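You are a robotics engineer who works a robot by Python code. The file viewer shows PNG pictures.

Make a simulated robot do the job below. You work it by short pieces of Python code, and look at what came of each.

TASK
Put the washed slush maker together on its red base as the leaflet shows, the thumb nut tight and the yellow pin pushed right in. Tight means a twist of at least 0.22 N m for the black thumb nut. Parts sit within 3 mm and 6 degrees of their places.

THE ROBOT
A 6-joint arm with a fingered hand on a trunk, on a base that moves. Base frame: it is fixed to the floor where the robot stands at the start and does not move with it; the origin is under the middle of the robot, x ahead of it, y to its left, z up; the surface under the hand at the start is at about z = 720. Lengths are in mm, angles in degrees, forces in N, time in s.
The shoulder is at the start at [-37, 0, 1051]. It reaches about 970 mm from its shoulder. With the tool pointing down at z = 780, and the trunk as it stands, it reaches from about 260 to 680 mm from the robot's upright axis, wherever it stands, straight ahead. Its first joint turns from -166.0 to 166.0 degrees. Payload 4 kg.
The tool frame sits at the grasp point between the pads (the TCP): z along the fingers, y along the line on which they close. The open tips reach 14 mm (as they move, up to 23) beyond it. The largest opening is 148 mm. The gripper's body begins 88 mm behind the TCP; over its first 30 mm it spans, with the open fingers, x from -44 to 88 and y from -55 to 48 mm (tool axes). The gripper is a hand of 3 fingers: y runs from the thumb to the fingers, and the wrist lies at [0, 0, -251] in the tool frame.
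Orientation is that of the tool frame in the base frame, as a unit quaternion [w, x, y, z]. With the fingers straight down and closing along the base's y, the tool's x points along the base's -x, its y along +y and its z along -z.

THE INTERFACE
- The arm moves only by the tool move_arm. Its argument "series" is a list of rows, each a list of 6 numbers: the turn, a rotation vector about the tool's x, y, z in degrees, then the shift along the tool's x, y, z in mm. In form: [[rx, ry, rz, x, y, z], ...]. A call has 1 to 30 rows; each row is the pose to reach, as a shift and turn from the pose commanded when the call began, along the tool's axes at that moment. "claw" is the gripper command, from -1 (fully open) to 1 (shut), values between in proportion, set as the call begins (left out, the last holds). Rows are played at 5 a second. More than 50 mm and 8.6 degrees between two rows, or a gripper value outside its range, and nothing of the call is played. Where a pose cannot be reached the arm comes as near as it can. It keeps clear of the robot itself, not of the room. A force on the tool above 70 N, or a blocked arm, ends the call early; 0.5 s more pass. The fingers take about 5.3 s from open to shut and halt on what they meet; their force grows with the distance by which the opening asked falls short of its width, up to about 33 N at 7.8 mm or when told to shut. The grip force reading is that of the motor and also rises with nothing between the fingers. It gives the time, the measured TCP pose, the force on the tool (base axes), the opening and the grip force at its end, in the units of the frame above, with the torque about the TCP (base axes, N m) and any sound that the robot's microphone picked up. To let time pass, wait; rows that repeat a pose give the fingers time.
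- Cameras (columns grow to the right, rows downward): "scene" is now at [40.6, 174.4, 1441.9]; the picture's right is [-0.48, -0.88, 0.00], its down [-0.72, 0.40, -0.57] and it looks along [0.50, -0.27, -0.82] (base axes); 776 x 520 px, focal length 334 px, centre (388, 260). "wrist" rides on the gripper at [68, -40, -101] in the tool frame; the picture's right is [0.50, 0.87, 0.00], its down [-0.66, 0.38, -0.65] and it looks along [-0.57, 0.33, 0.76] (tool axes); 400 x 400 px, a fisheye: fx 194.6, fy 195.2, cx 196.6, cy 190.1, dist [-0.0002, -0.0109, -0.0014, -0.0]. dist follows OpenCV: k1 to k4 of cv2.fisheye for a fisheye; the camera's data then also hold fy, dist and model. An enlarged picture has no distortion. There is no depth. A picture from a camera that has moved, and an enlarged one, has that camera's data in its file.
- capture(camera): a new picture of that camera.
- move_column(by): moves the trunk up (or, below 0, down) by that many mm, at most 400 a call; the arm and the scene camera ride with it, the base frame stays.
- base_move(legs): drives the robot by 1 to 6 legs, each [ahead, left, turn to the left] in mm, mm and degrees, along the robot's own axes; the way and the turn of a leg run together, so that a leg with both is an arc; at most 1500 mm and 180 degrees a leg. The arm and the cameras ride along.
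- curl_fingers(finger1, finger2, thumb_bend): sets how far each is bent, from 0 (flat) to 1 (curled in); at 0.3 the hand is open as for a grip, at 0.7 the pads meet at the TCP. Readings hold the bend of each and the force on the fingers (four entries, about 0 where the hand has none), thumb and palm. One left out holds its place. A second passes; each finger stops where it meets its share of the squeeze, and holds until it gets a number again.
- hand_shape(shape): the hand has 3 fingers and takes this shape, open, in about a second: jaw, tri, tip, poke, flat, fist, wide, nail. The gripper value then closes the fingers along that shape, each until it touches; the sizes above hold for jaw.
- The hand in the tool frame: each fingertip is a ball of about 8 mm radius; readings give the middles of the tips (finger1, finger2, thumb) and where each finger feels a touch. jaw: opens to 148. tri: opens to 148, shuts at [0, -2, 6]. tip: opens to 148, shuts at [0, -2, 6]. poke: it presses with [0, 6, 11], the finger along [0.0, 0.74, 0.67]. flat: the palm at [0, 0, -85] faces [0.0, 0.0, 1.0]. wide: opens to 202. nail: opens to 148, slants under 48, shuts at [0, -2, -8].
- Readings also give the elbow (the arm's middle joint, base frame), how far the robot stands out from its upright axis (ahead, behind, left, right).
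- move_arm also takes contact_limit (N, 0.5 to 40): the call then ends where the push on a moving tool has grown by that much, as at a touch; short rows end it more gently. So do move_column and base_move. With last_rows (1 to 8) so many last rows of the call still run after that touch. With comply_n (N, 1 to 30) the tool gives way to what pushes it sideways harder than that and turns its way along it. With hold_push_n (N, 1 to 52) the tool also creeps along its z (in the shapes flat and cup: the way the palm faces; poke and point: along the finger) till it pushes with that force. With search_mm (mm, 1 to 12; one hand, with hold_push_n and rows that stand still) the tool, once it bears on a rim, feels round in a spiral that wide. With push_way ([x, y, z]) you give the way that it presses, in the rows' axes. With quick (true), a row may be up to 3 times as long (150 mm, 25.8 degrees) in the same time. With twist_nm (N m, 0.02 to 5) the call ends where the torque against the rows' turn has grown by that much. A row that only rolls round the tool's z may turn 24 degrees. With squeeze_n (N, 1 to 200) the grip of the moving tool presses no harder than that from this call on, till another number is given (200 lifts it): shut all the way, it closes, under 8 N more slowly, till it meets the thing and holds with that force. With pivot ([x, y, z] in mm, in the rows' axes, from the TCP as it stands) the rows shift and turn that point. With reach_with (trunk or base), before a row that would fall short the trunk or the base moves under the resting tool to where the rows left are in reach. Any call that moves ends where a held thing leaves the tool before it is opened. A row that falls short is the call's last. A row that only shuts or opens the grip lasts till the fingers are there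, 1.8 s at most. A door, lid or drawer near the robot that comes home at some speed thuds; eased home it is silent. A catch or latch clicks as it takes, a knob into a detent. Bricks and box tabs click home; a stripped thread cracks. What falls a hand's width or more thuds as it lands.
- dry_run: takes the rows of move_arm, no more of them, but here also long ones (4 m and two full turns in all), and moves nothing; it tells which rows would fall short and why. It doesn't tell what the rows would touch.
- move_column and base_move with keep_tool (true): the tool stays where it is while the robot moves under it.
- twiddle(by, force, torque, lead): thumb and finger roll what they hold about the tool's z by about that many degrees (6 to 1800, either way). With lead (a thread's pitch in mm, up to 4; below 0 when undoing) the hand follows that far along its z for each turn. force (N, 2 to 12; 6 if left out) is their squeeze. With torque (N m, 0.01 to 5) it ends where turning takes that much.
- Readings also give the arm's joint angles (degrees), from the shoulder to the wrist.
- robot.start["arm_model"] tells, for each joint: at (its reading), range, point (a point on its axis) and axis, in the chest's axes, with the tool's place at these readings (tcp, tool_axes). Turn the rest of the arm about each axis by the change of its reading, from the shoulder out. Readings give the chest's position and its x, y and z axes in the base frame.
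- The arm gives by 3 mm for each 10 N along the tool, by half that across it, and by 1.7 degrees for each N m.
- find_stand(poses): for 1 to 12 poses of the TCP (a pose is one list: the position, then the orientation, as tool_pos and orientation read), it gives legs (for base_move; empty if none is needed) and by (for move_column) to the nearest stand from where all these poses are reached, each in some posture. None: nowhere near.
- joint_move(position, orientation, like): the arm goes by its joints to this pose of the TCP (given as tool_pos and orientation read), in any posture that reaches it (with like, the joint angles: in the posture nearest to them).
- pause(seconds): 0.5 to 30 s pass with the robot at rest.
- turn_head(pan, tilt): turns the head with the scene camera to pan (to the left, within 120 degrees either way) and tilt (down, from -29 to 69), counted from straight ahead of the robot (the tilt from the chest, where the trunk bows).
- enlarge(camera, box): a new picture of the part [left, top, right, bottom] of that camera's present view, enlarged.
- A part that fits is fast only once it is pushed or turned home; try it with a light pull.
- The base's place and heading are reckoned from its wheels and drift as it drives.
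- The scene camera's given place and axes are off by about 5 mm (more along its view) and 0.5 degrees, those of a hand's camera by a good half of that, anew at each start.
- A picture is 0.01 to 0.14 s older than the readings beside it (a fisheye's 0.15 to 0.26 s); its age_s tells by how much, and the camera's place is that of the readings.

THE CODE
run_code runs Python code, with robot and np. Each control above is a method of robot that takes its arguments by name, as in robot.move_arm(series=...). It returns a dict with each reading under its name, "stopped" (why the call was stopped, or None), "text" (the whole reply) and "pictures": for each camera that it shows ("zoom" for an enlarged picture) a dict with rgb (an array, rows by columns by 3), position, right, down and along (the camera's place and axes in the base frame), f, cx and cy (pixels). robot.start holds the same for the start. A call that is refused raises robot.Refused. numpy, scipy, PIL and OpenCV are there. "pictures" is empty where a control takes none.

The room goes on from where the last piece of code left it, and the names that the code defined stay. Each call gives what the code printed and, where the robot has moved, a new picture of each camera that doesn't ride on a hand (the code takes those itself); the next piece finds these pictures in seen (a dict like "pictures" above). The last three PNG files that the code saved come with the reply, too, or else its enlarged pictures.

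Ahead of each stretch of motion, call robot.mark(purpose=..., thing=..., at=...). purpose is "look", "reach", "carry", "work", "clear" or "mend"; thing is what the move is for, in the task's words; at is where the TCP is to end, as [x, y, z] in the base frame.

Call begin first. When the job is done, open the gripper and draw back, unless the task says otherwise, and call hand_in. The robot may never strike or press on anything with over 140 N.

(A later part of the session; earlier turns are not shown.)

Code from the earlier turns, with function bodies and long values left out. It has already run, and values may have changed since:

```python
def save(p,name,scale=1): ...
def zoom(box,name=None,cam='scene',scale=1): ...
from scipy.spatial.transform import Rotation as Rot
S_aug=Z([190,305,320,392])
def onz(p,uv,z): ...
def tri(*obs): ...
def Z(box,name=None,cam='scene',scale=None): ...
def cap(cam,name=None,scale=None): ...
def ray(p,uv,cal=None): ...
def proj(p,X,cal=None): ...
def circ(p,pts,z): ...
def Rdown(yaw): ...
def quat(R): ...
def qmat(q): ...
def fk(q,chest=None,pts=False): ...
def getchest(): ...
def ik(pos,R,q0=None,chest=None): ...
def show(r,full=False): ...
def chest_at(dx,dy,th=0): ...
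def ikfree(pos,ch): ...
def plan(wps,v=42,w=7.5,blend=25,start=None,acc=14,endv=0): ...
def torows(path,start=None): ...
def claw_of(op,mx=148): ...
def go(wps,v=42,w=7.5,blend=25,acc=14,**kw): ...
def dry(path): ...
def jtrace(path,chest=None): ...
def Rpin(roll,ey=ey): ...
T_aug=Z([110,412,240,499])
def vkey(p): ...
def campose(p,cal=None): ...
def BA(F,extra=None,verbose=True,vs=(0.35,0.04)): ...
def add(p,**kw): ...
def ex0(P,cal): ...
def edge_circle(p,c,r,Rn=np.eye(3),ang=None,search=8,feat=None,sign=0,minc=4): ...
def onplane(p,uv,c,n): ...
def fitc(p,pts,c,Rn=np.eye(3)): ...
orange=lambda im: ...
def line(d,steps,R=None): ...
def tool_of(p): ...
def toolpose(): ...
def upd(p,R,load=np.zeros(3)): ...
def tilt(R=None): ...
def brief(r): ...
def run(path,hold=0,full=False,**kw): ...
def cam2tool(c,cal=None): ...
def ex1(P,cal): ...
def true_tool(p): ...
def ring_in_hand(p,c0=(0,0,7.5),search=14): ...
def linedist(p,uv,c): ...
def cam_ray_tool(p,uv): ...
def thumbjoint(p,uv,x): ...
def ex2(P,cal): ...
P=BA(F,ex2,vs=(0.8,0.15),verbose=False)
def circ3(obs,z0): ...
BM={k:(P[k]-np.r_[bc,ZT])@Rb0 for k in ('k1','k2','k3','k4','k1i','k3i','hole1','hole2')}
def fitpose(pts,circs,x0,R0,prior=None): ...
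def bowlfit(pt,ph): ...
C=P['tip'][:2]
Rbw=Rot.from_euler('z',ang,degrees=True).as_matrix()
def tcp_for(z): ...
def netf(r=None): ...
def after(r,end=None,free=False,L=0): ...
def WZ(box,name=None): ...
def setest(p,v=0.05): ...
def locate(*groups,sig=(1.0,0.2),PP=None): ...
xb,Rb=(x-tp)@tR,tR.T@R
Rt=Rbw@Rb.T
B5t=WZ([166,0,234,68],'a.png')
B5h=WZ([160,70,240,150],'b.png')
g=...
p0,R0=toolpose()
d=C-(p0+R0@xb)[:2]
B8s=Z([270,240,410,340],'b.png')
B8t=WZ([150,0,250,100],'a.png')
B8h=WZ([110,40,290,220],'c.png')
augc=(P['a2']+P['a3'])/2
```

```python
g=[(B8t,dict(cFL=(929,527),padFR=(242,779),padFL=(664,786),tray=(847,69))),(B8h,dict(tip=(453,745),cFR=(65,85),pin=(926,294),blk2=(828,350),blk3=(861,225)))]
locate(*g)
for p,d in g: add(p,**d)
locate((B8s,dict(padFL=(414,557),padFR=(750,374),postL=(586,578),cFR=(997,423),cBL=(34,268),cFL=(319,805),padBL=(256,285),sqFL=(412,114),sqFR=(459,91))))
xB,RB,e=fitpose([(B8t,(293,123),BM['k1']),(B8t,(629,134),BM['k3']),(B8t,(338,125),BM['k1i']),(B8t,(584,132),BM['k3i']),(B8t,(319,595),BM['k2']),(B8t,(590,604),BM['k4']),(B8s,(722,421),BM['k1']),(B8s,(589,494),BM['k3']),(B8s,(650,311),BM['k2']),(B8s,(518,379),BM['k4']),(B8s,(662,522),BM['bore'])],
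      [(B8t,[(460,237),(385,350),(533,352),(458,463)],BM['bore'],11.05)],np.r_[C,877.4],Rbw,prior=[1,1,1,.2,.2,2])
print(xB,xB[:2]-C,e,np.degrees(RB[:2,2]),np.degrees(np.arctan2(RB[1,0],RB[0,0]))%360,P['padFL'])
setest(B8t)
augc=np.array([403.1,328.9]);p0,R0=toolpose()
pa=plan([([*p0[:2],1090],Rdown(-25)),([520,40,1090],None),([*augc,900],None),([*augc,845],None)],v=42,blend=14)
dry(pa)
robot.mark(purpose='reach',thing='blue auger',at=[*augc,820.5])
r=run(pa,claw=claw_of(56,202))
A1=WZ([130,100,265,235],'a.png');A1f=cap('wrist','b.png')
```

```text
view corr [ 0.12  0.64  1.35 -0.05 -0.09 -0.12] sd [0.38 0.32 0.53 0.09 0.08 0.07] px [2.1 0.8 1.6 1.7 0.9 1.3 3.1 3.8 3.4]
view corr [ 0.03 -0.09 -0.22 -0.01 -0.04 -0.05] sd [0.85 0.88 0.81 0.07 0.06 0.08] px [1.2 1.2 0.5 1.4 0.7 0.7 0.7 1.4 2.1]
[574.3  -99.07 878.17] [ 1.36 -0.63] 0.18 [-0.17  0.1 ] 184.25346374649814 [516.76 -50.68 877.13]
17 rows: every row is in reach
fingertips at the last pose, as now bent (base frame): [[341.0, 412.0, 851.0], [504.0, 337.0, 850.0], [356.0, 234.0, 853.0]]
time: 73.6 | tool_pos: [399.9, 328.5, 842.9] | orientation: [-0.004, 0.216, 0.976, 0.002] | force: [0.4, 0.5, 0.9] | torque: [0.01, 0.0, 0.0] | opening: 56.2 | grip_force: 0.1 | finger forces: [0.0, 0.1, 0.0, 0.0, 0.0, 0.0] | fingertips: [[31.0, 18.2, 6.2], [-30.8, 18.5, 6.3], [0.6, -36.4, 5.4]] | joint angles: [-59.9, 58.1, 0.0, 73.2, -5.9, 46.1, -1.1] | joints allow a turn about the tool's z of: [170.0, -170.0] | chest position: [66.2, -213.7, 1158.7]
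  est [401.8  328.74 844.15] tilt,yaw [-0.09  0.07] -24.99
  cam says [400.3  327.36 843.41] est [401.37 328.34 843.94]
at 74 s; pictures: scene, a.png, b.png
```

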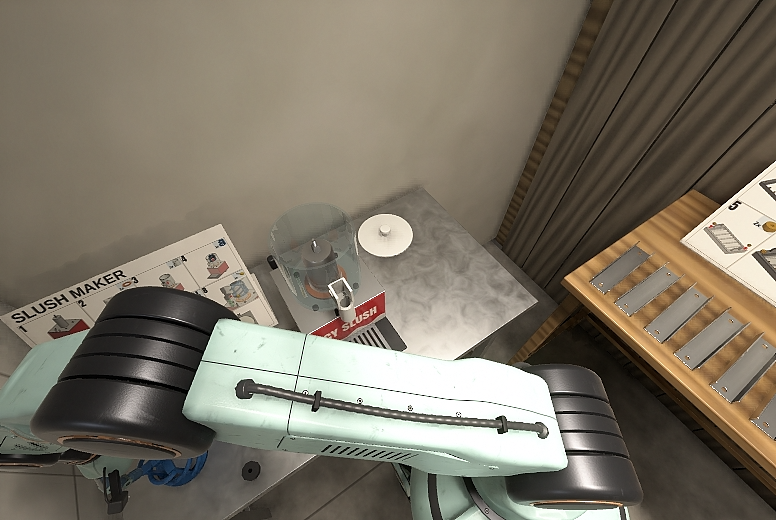

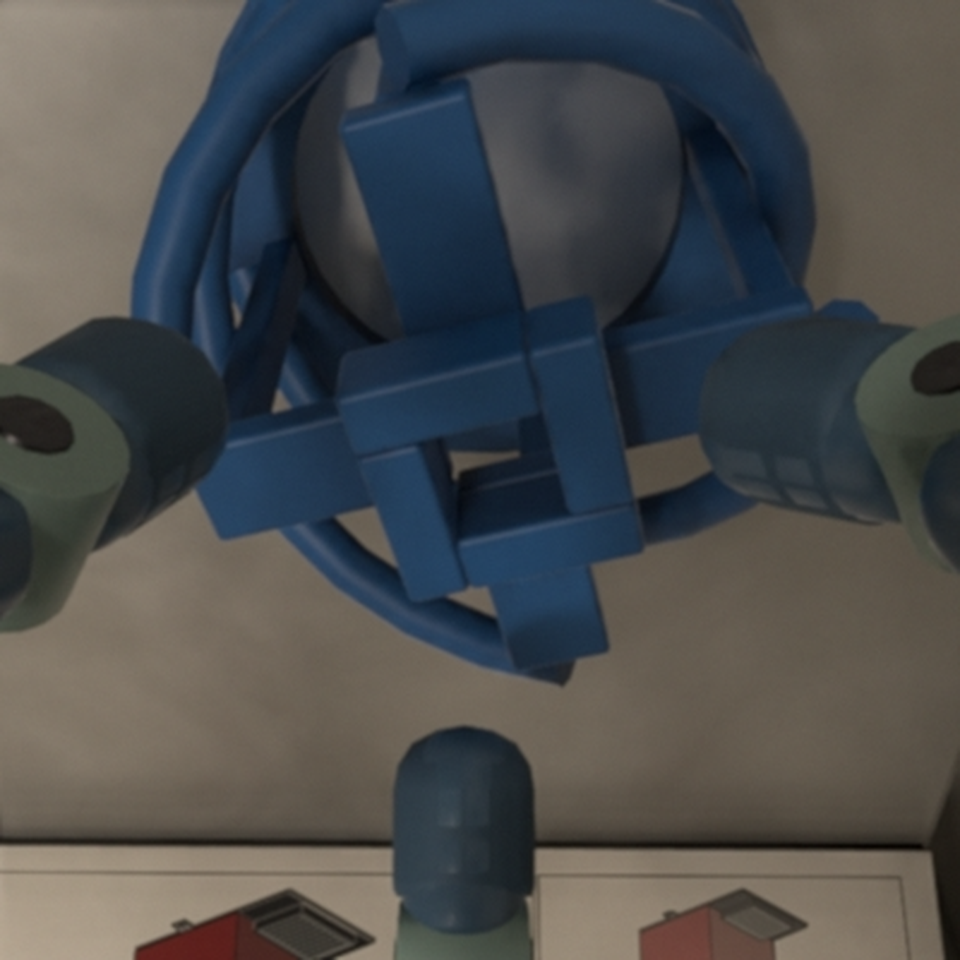

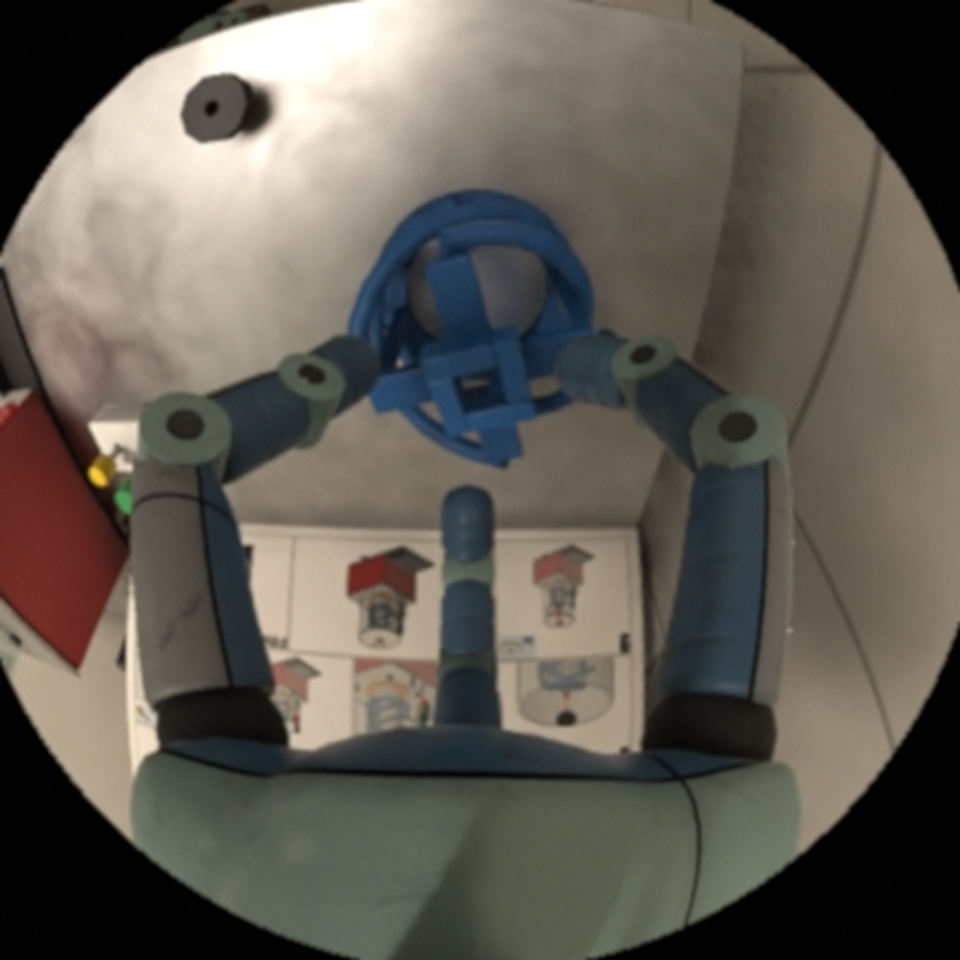

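```python
A1n=WZ([60,12,128,80],'a.png');A1r=WZ([140,70,260,190],'b.png');A1l=WZ([205,245,273,313],'c.png')
tp,tR=true_tool(A1);print(tp,tilt(tR))
hub=[(337,400),(601,338),(644,549),(412,602)]
for zz in (815,817.5,820):
    Q=np.array([onz(A1,uv,zz) for uv in hub]);print(zz,Q.mean(0),[np.linalg.norm(Q[i]-Q[i-1]).round(1) for i in range(4)],[np.degrees(np.arctan2(*(Q[i]-Q[i-1])[1::-1])).round(1)%90 for i in range(4)])
arm=[(344,126),(468,95),(608,650),(517,668)]
for zz in (801,804,807):
    Q=np.array([onz(A1,uv,zz) for uv in arm]);print(zz,Q.mean(0),np.linalg.norm(Q[0]-Q[3]),np.linalg.norm(Q[0]-Q[1]))
for k,a,b in [('c1',(412,602),(489,268)),('c2',(644,549),(344,399)),('c3',(601,338),(416,521)),('c4',(337,400),(562,386)),('arm',(608,650),(357,275)),('arm',(220,539),(659,201)),('arm',(808,305),(304,605))]: print(k,tri((A1,a),(T_aug,b)))
```

```text
[400.3  327.36 843.41] (array([-0.25,  0.4 ]), -24.93)
815 [403.3 330.7 815. ] [np.float64(31.3), np.float64(31.6), np.float64(30.5), np.float64(31.5)] [np.float64(19.69999999999999), np.float64(19.5), np.float64(19.6), np.float64(21.099999999999994)]
817.5 [401.72 330.48 817.5 ] [np.float64(30.7), np.float64(31.0), np.float64(29.9), np.float64(30.9)] [np.float64(19.69999999999999), np.float64(19.5), np.float64(19.6), np.float64(21.099999999999994)]
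820 [400.14 330.27 820.  ] [np.float64(30.1), np.float64(30.4), np.float64(29.3), np.float64(30.3)] [np.float64(19.69999999999999), np.float64(19.5), np.float64(19.6), np.float64(21.099999999999994)]
801 [404.36 330.86 801.  ] 84.02164571114207 14.342882127307497
804 [402.63 330.62 804.  ] 82.26137991393784 14.042396643735417
807 [400.89 330.39 807.  ] 80.50111411673362 13.741911160163392
c1 (array([424.5 , 321.27, 813.95]), array([0.13, 0.13]))
c2 (array([414.37, 351.37, 811.94]), array([0.03, 0.03]))
c3 (array([384.77, 340.84, 812.3 ]), array([0.02, 0.02]))
c4 (array([394.55, 310.65, 814.58]), array([0.27, 0.27]))
arm (array([441.24, 351.98, 801.31]), array([0.17, 0.17]))
arm (array([425.3 , 293.67, 801.76]), array([0.25, 0.25]))
arm (array([383.38, 367.36, 801.98]), array([0.28, 0.28]))
at 74 s; pictures: a.png, b.png, c.png
```

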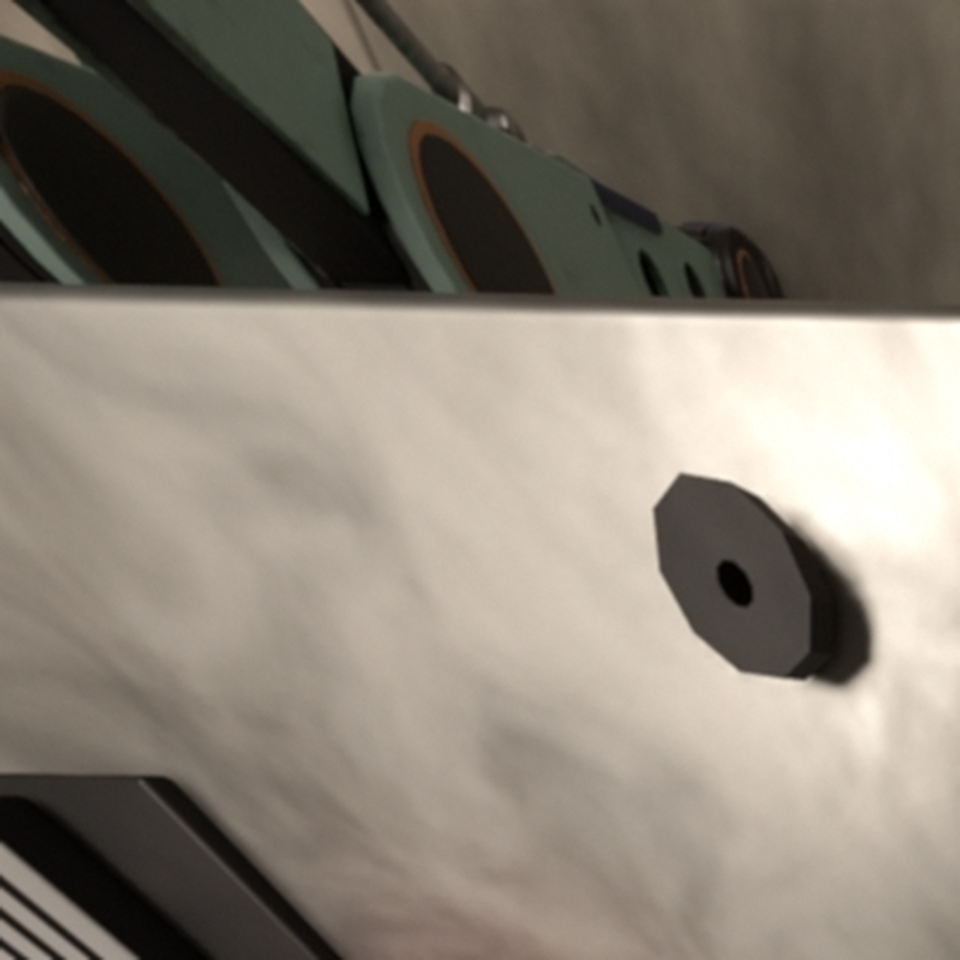

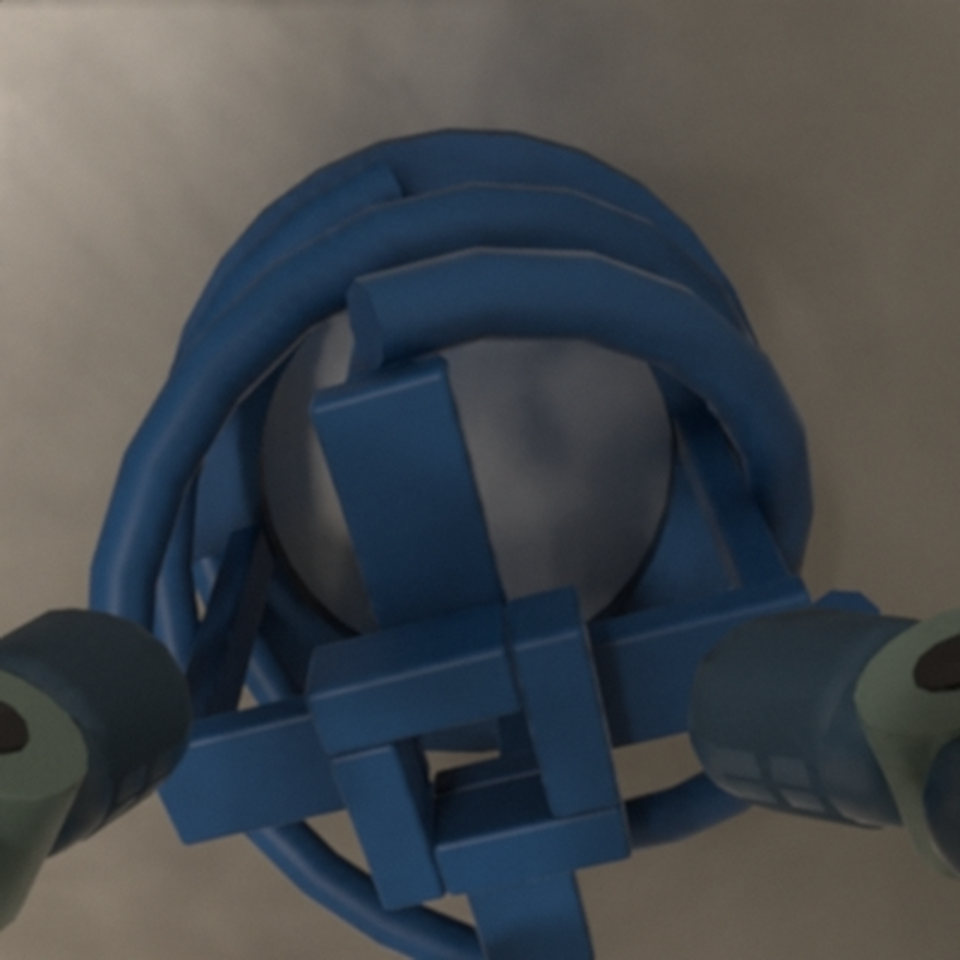

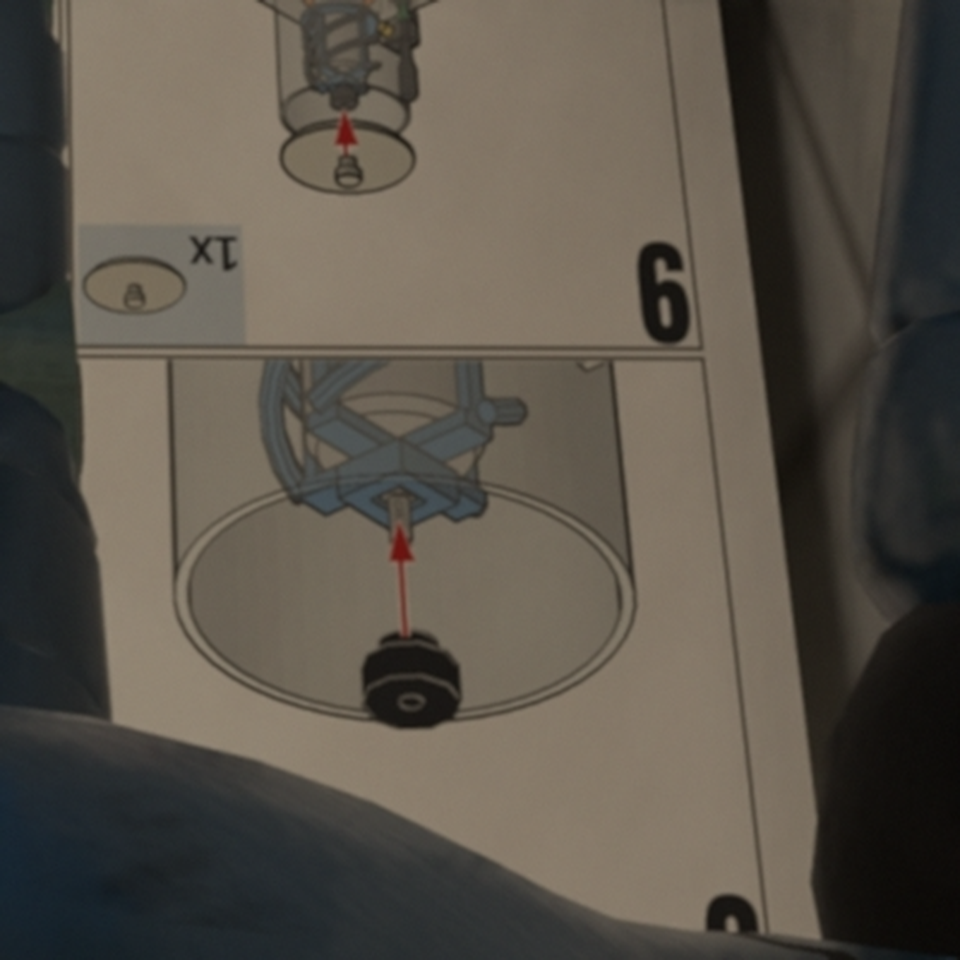

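```python
print('ring out',circ(A1r,[(470,128),(300,183),(640,180),(215,278),(725,285)],720.3),'in',circ(A1r,[(262,450),(673,445),(300,575),(630,580),(290,352)],720.3))
setest(A1);p0,R0=toolpose()
Rg=Rdown(-25.3);tg=np.array([403.3,330.7,819.5])-Rg@[0,1.2,0]
r=run(line(tg-p0,[7,8,5,3,1],Rg),claw=claw_of(51,202))
r=run([toolpose()]*3,claw=1,squeeze_n=8)
A2=WZ([130,100,265,235],'a.png')
```

```text
ring out (array([400.3 , 330.6 ,  49.28]), np.float64(0.2855138076461117)) in (array([401.92, 330.82,  35.2 ]), np.float64(0.06226657523352941))
time: 74.7 | tool_pos: [404.6, 330.0, 820.7] | orientation: [0.0, 0.219, 0.976, -0.002] | force: [-0.3, -1.0, 5.2] | torque: [0.1, 0.03, 0.05] | opening: 49.9 | grip_force: 0.0 | finger forces: [2.7, 1.5, 0.0, 0.1, 0.0, 0.1] | fingertips: [[28.9, 16.9, 5.9], [-27.7, 16.1, 5.6], [-0.3, -32.9, 5.7]] | touch: [[26.5, 18.1, 14.8], [-24.7, 19.4, 15.3], -] | joint angles: [-59.8, 61.2, 0.0, 70.7, -6.5, 46.0, -0.3] | joints allow a turn about the tool's z of: [170.0, -170.0] | chest position: [65.2, -214.2, 1158.6]
  est [402.99 329.67 819.46] tilt,yaw [-0.   -0.02] -25.3
time: 76.7 | tool_pos: [403.8, 331.7, 819.5] | orientation: [-0.001, 0.219, 0.976, -0.001] | force: [-1.0, -0.3, 3.5] | mean force: [-0.06, 0.05, 3.96] | torque: [0.06, 0.06, 0.05] | opening: 37.3 | grip_force: 8.4 | finger forces: [9.1, 6.0, 0.1, 0.0, 6.7, 0.1] | fingertips: [[20.1, 11.9, 5.0], [-19.6, 10.7, 4.3], [-0.6, -27.3, 4.8]] | touch: [[17.1, 8.8, 7.9], [-14.3, 7.4, 5.2], [2.3, -21.9, 5.1]] | joint angles: [-59.7, 61.2, 0.0, 70.6, -6.4, 45.9, -0.5] | joints allow a turn about the tool's z of: [170.0, -170.0] | chest position: [65.4, -213.8, 1158.5]
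  est [403.09 329.92 819.32] tilt,yaw [-0.02 -0.03] -25.3
  cam says [402.9  329.66 819.9 ] est [403.08 329.89 819.27]
at 77 s; pictures: scene, a.png
```

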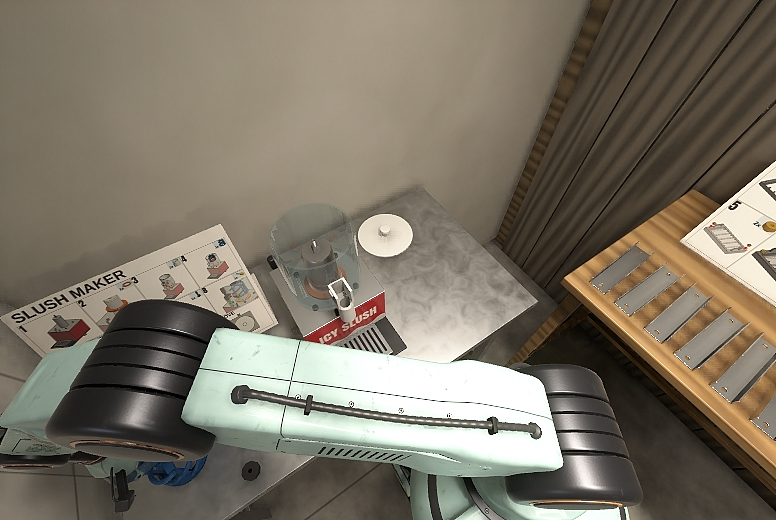

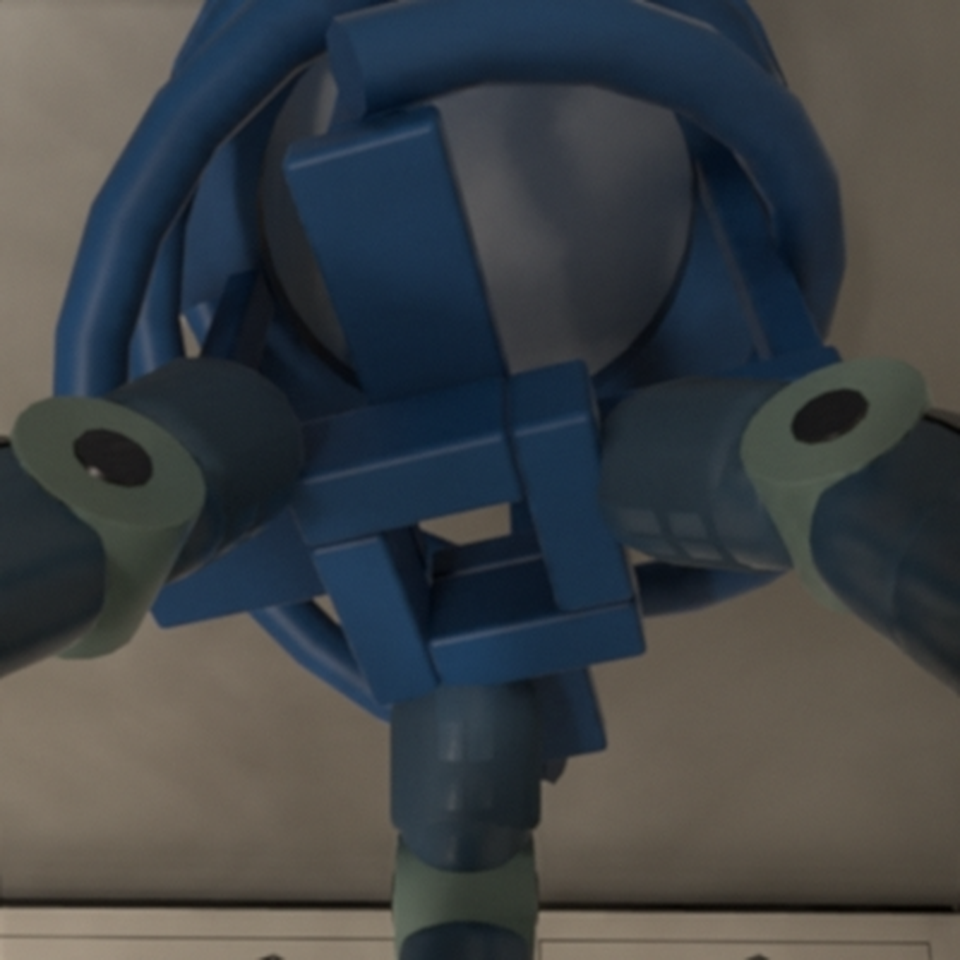

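```python
robot.mark(purpose='carry',thing='blue auger',at=[573,-98.4,1017])
r=run(line([0,0,16],[3,5,5,3]),hold=2)
A3=WZ([130,100,265,235],'a.png');A3r=WZ([135,65,265,195],'b.png');A3s=Z([90,425,220,512],'c.png')
```

```text
time: 78.0 | tool_pos: [402.0, 330.7, 835.2] | orientation: [-0.001, 0.218, 0.976, -0.003] | force: [0.9, 0.1, -0.5] | mean force: [-0.26, -0.44, -0.73] | torque: [0.03, -0.01, 0.02] | opening: 37.2 | grip_force: 7.7 | finger forces: [7.2, 4.9, 0.0, 0.1, 6.1, 0.1] | fingertips: [[20.1, 11.9, 5.0], [-17.9, 9.8, 5.5], [-0.6, -27.3, 4.8]] | touch: [[17.0, 8.0, 5.3], [-13.7, 6.6, 4.8], [1.7, -23.1, 5.4]] | joint angles: [-60.0, 59.9, 0.0, 70.9, -6.4, 47.1, -0.3] | joints allow a turn about the tool's z of: [170.0, -170.0] | chest position: [66.7, -212.4, 1158.1]
  est [402.93 330.01 835.26] tilt,yaw [-0.05 -0.07] -25.28
  cam says [403.49 331.95 835.17] est [403.   330.25 835.25]
at 78 s; pictures: scene, a.png, b.png, c.png
```

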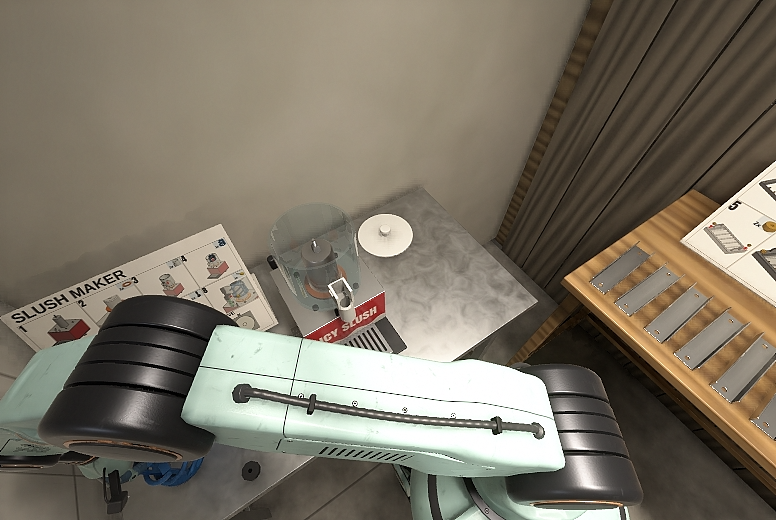

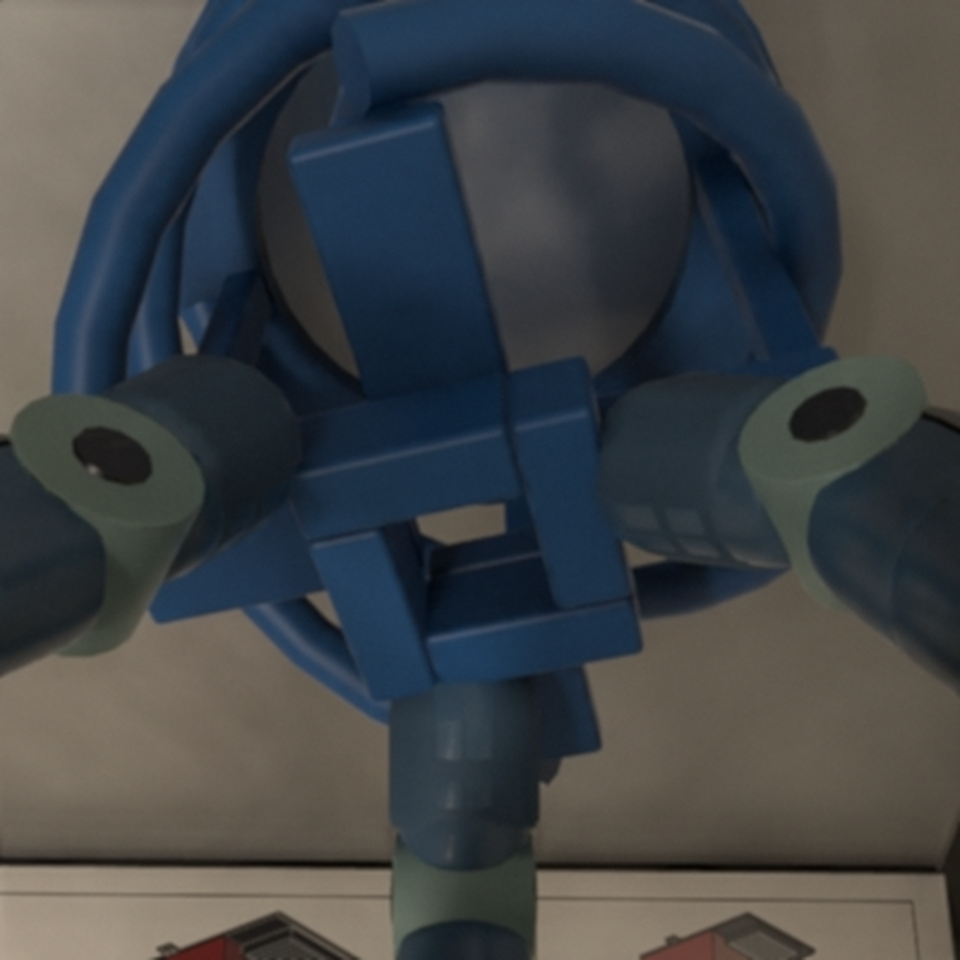

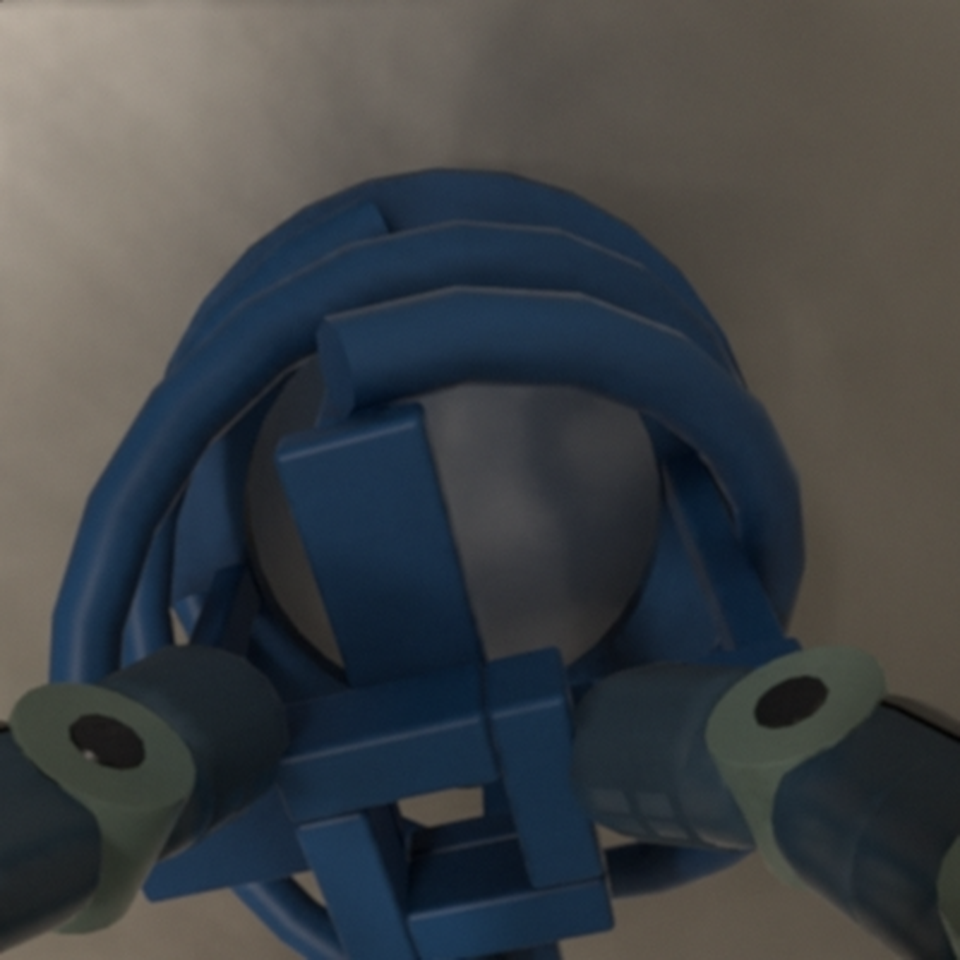

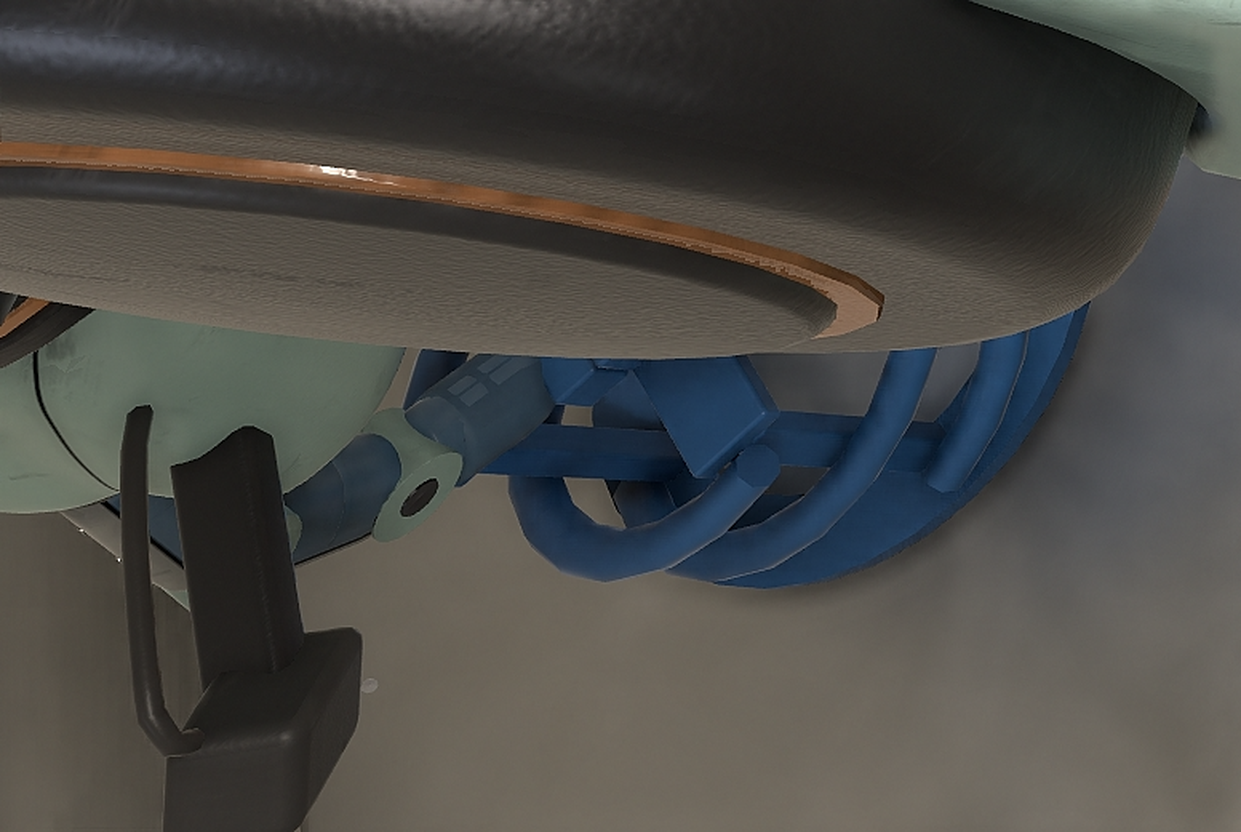

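```python
Ra0=Rot.from_euler('z',19.7,degrees=True).as_matrix();xa0=np.array([402.4,330.6,816.4])
AMod={'c4':onz(A1,hub[0],816.4),'c3':onz(A1,hub[1],816.4),'c2':onz(A1,hub[2],816.4),'c1':onz(A1,hub[3],816.4),'m1':onz(A1,arm[0],804.4),'m2':onz(A1,arm[1],804.4),'m3':onz(A1,arm[2],804.4),'m5':onz(A1,(220,539),804.4)}
AMod={k:(v-xa0)@Ra0 for k,v in AMod.items()};print(AMod)
print('ring top',circ(A1r,[(470,128),(300,183),(640,180),(215,278),(725,285)],720.3))
tp,tR=true_tool(A3)
x,R,e=fitpose([(A3,(590,410),AMod['c3']),(A3,(642,651),AMod['c2']),(A3,(375,701),AMod['c1']),(A3,(290,158),AMod['m1']),(A3,(441,121),AMod['m2']),(A3,(601,748),AMod['m3']),(A3,(157,623),AMod['m5'])],
  [(A3r,[(246,500),(660,490),(290,632),(610,632),(280,392)],[0,0,-96],35.2)],tp+tR@[0,0,4],Ra0)
xa,Ra=(x-tp)@tR,tR.T@R;print(xa,e,np.degrees(R[:2,2]),np.degrees(np.arctan2(R[1,0],R[0,0])))
Raw=Rot.from_euler('z',4.55,degrees=True).as_matrix();Rt=Raw@Ra.T;print(tilt(Rt))
def tcpA(ztop): return np.r_[C,ztop]-Rt@xa
p0,R0=toolpose()
r=go([([408,312,905],Rdown(-27))],v=18,acc=5)
A4=WZ([130,100,265,235],'a.png')
print(np.abs(A4['rgb'].astype(float)-A3['rgb'])[190:280,140:260].mean())
```

```text
{'c4': array([-15.33, -15.65,   0.  ]), 'c3': array([-15.24,  15.62,   0.  ]), 'c2': array([14.93, 15.56,  0.  ]), 'c1': array([ 15.68, -15.63,   0.  ]), 'm1': array([-41.09,  -7.17, -12.  ]), 'm2': array([-40.78,   6.83, -12.  ]), 'm3': array([ 40.9 ,   7.17, -12.  ]), 'm5': array([  7.18, -41.37, -12.  ])}
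ring top (array([400.3 , 330.6 ,  49.28]), np.float64(0.2855138076461117))
[ 1.86 -1.28  2.63] 0.23 [-1.12  0.21] 18.784122797327043
(array([-1.21,  0.46]), -39.52)
time: 79.9 | tool_pos: [408.4, 313.4, 903.1] | orientation: [0.0, 0.232, 0.973, -0.001] | force: [0.1, 0.3, -0.8] | torque: [-0.01, 0.0, 0.01] | opening: 37.2 | grip_force: 7.8 | finger forces: [7.0, 4.7, 0.0, 0.1, 6.4, 0.0] | fingertips: [[21.0, 12.0, 5.2], [-17.9, 9.8, 5.5], [-0.6, -27.3, 4.8]] | touch: [[16.7, 8.2, 6.6], [-13.5, 5.3, 5.1], [2.2, -22.4, 5.7]] | joint angles: [-59.2, 50.7, 0.0, 76.8, -6.1, 50.0, 0.0] | joints allow a turn about the tool's z of: [170.0, -170.0] | chest position: [66.7, -212.5, 1158.1]
  est [408.09 312.3  904.59] tilt,yaw [-0.   -0.02] -26.97
  cam says [407.67 312.68 903.25] est [408.01 312.37 904.35]
4.136172839506173
at 80 s; pictures: scene, a.png
```

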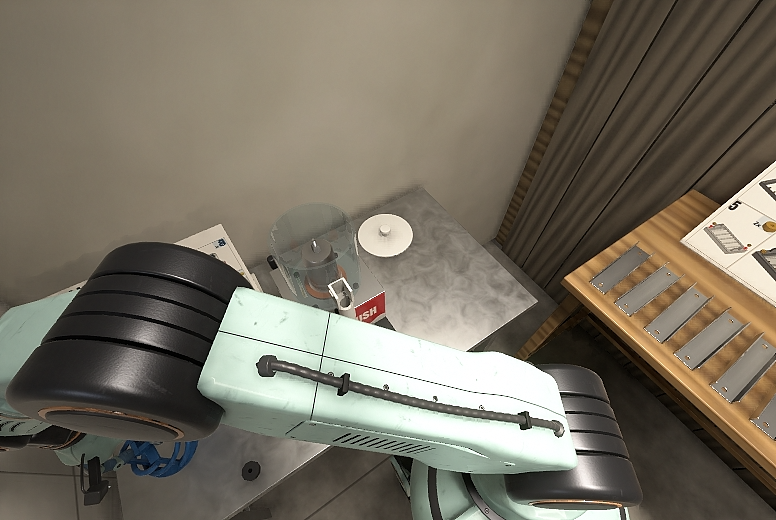

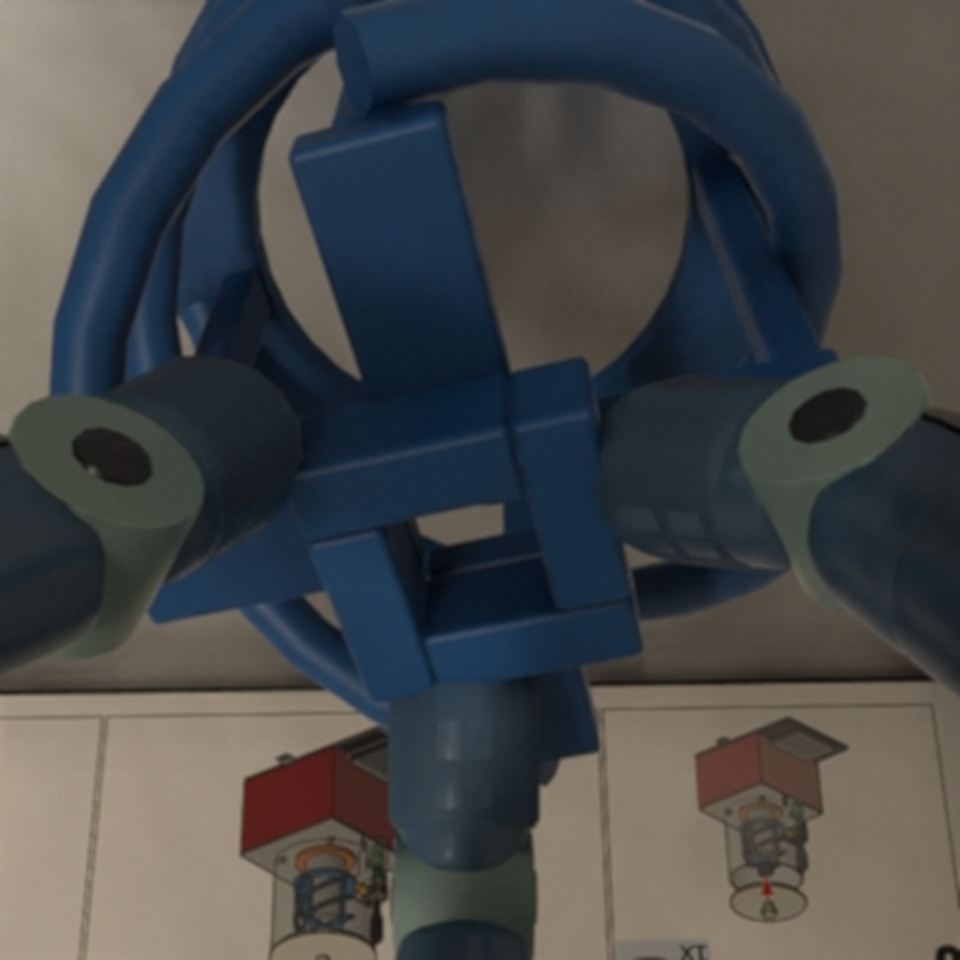

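```python
Rt=Rdown(-39.5)
pa=plan([([505,70,1168],Rdown(-35)),(tcpA(1166),Rt),(tcpA(1102),Rt)],v=24,blend=12,acc=5)
print(len(pa));r=run(pa)
A5=WZ([130,100,265,235],'a.png');A5r=WZ([120,20,280,180],'b.png');A5s=Z([250,185,400,315],'c.png')
```

```text
30
time: 86.4 | tool_pos: [575.5, -96.8, 1106.6] | orientation: [0.001, 0.335, 0.942, -0.001] | force: [0.4, -0.4, -0.6] | torque: [0.01, -0.02, -0.01] | opening: 36.5 | grip_force: 8.0 | finger forces: [7.4, 4.1, 0.1, 0.0, 6.9, 0.0] | fingertips: [[19.7, 12.6, 5.4], [-19.3, 10.7, 5.4], [-0.6, -27.3, 4.8]] | touch: [[15.8, 8.0, 5.1], [-13.3, 6.5, 4.7], [1.7, -23.3, 4.9]] | joint angles: [-14.1, 16.2, 0.0, 97.4, -1.5, 61.3, -35.8] | joints allow a turn about the tool's z of: [200.0, -130.0] | chest position: [66.7, -212.5, 1158.1]
  est [ 575.33  -97.82 1105.51] tilt,yaw [ 0.02 -0.04] -39.41
  cam says [ 574.7   -97.81 1105.94] est [ 575.14  -97.81 1105.64]
at 86 s; pictures: scene, a.png, b.png, c.png
```

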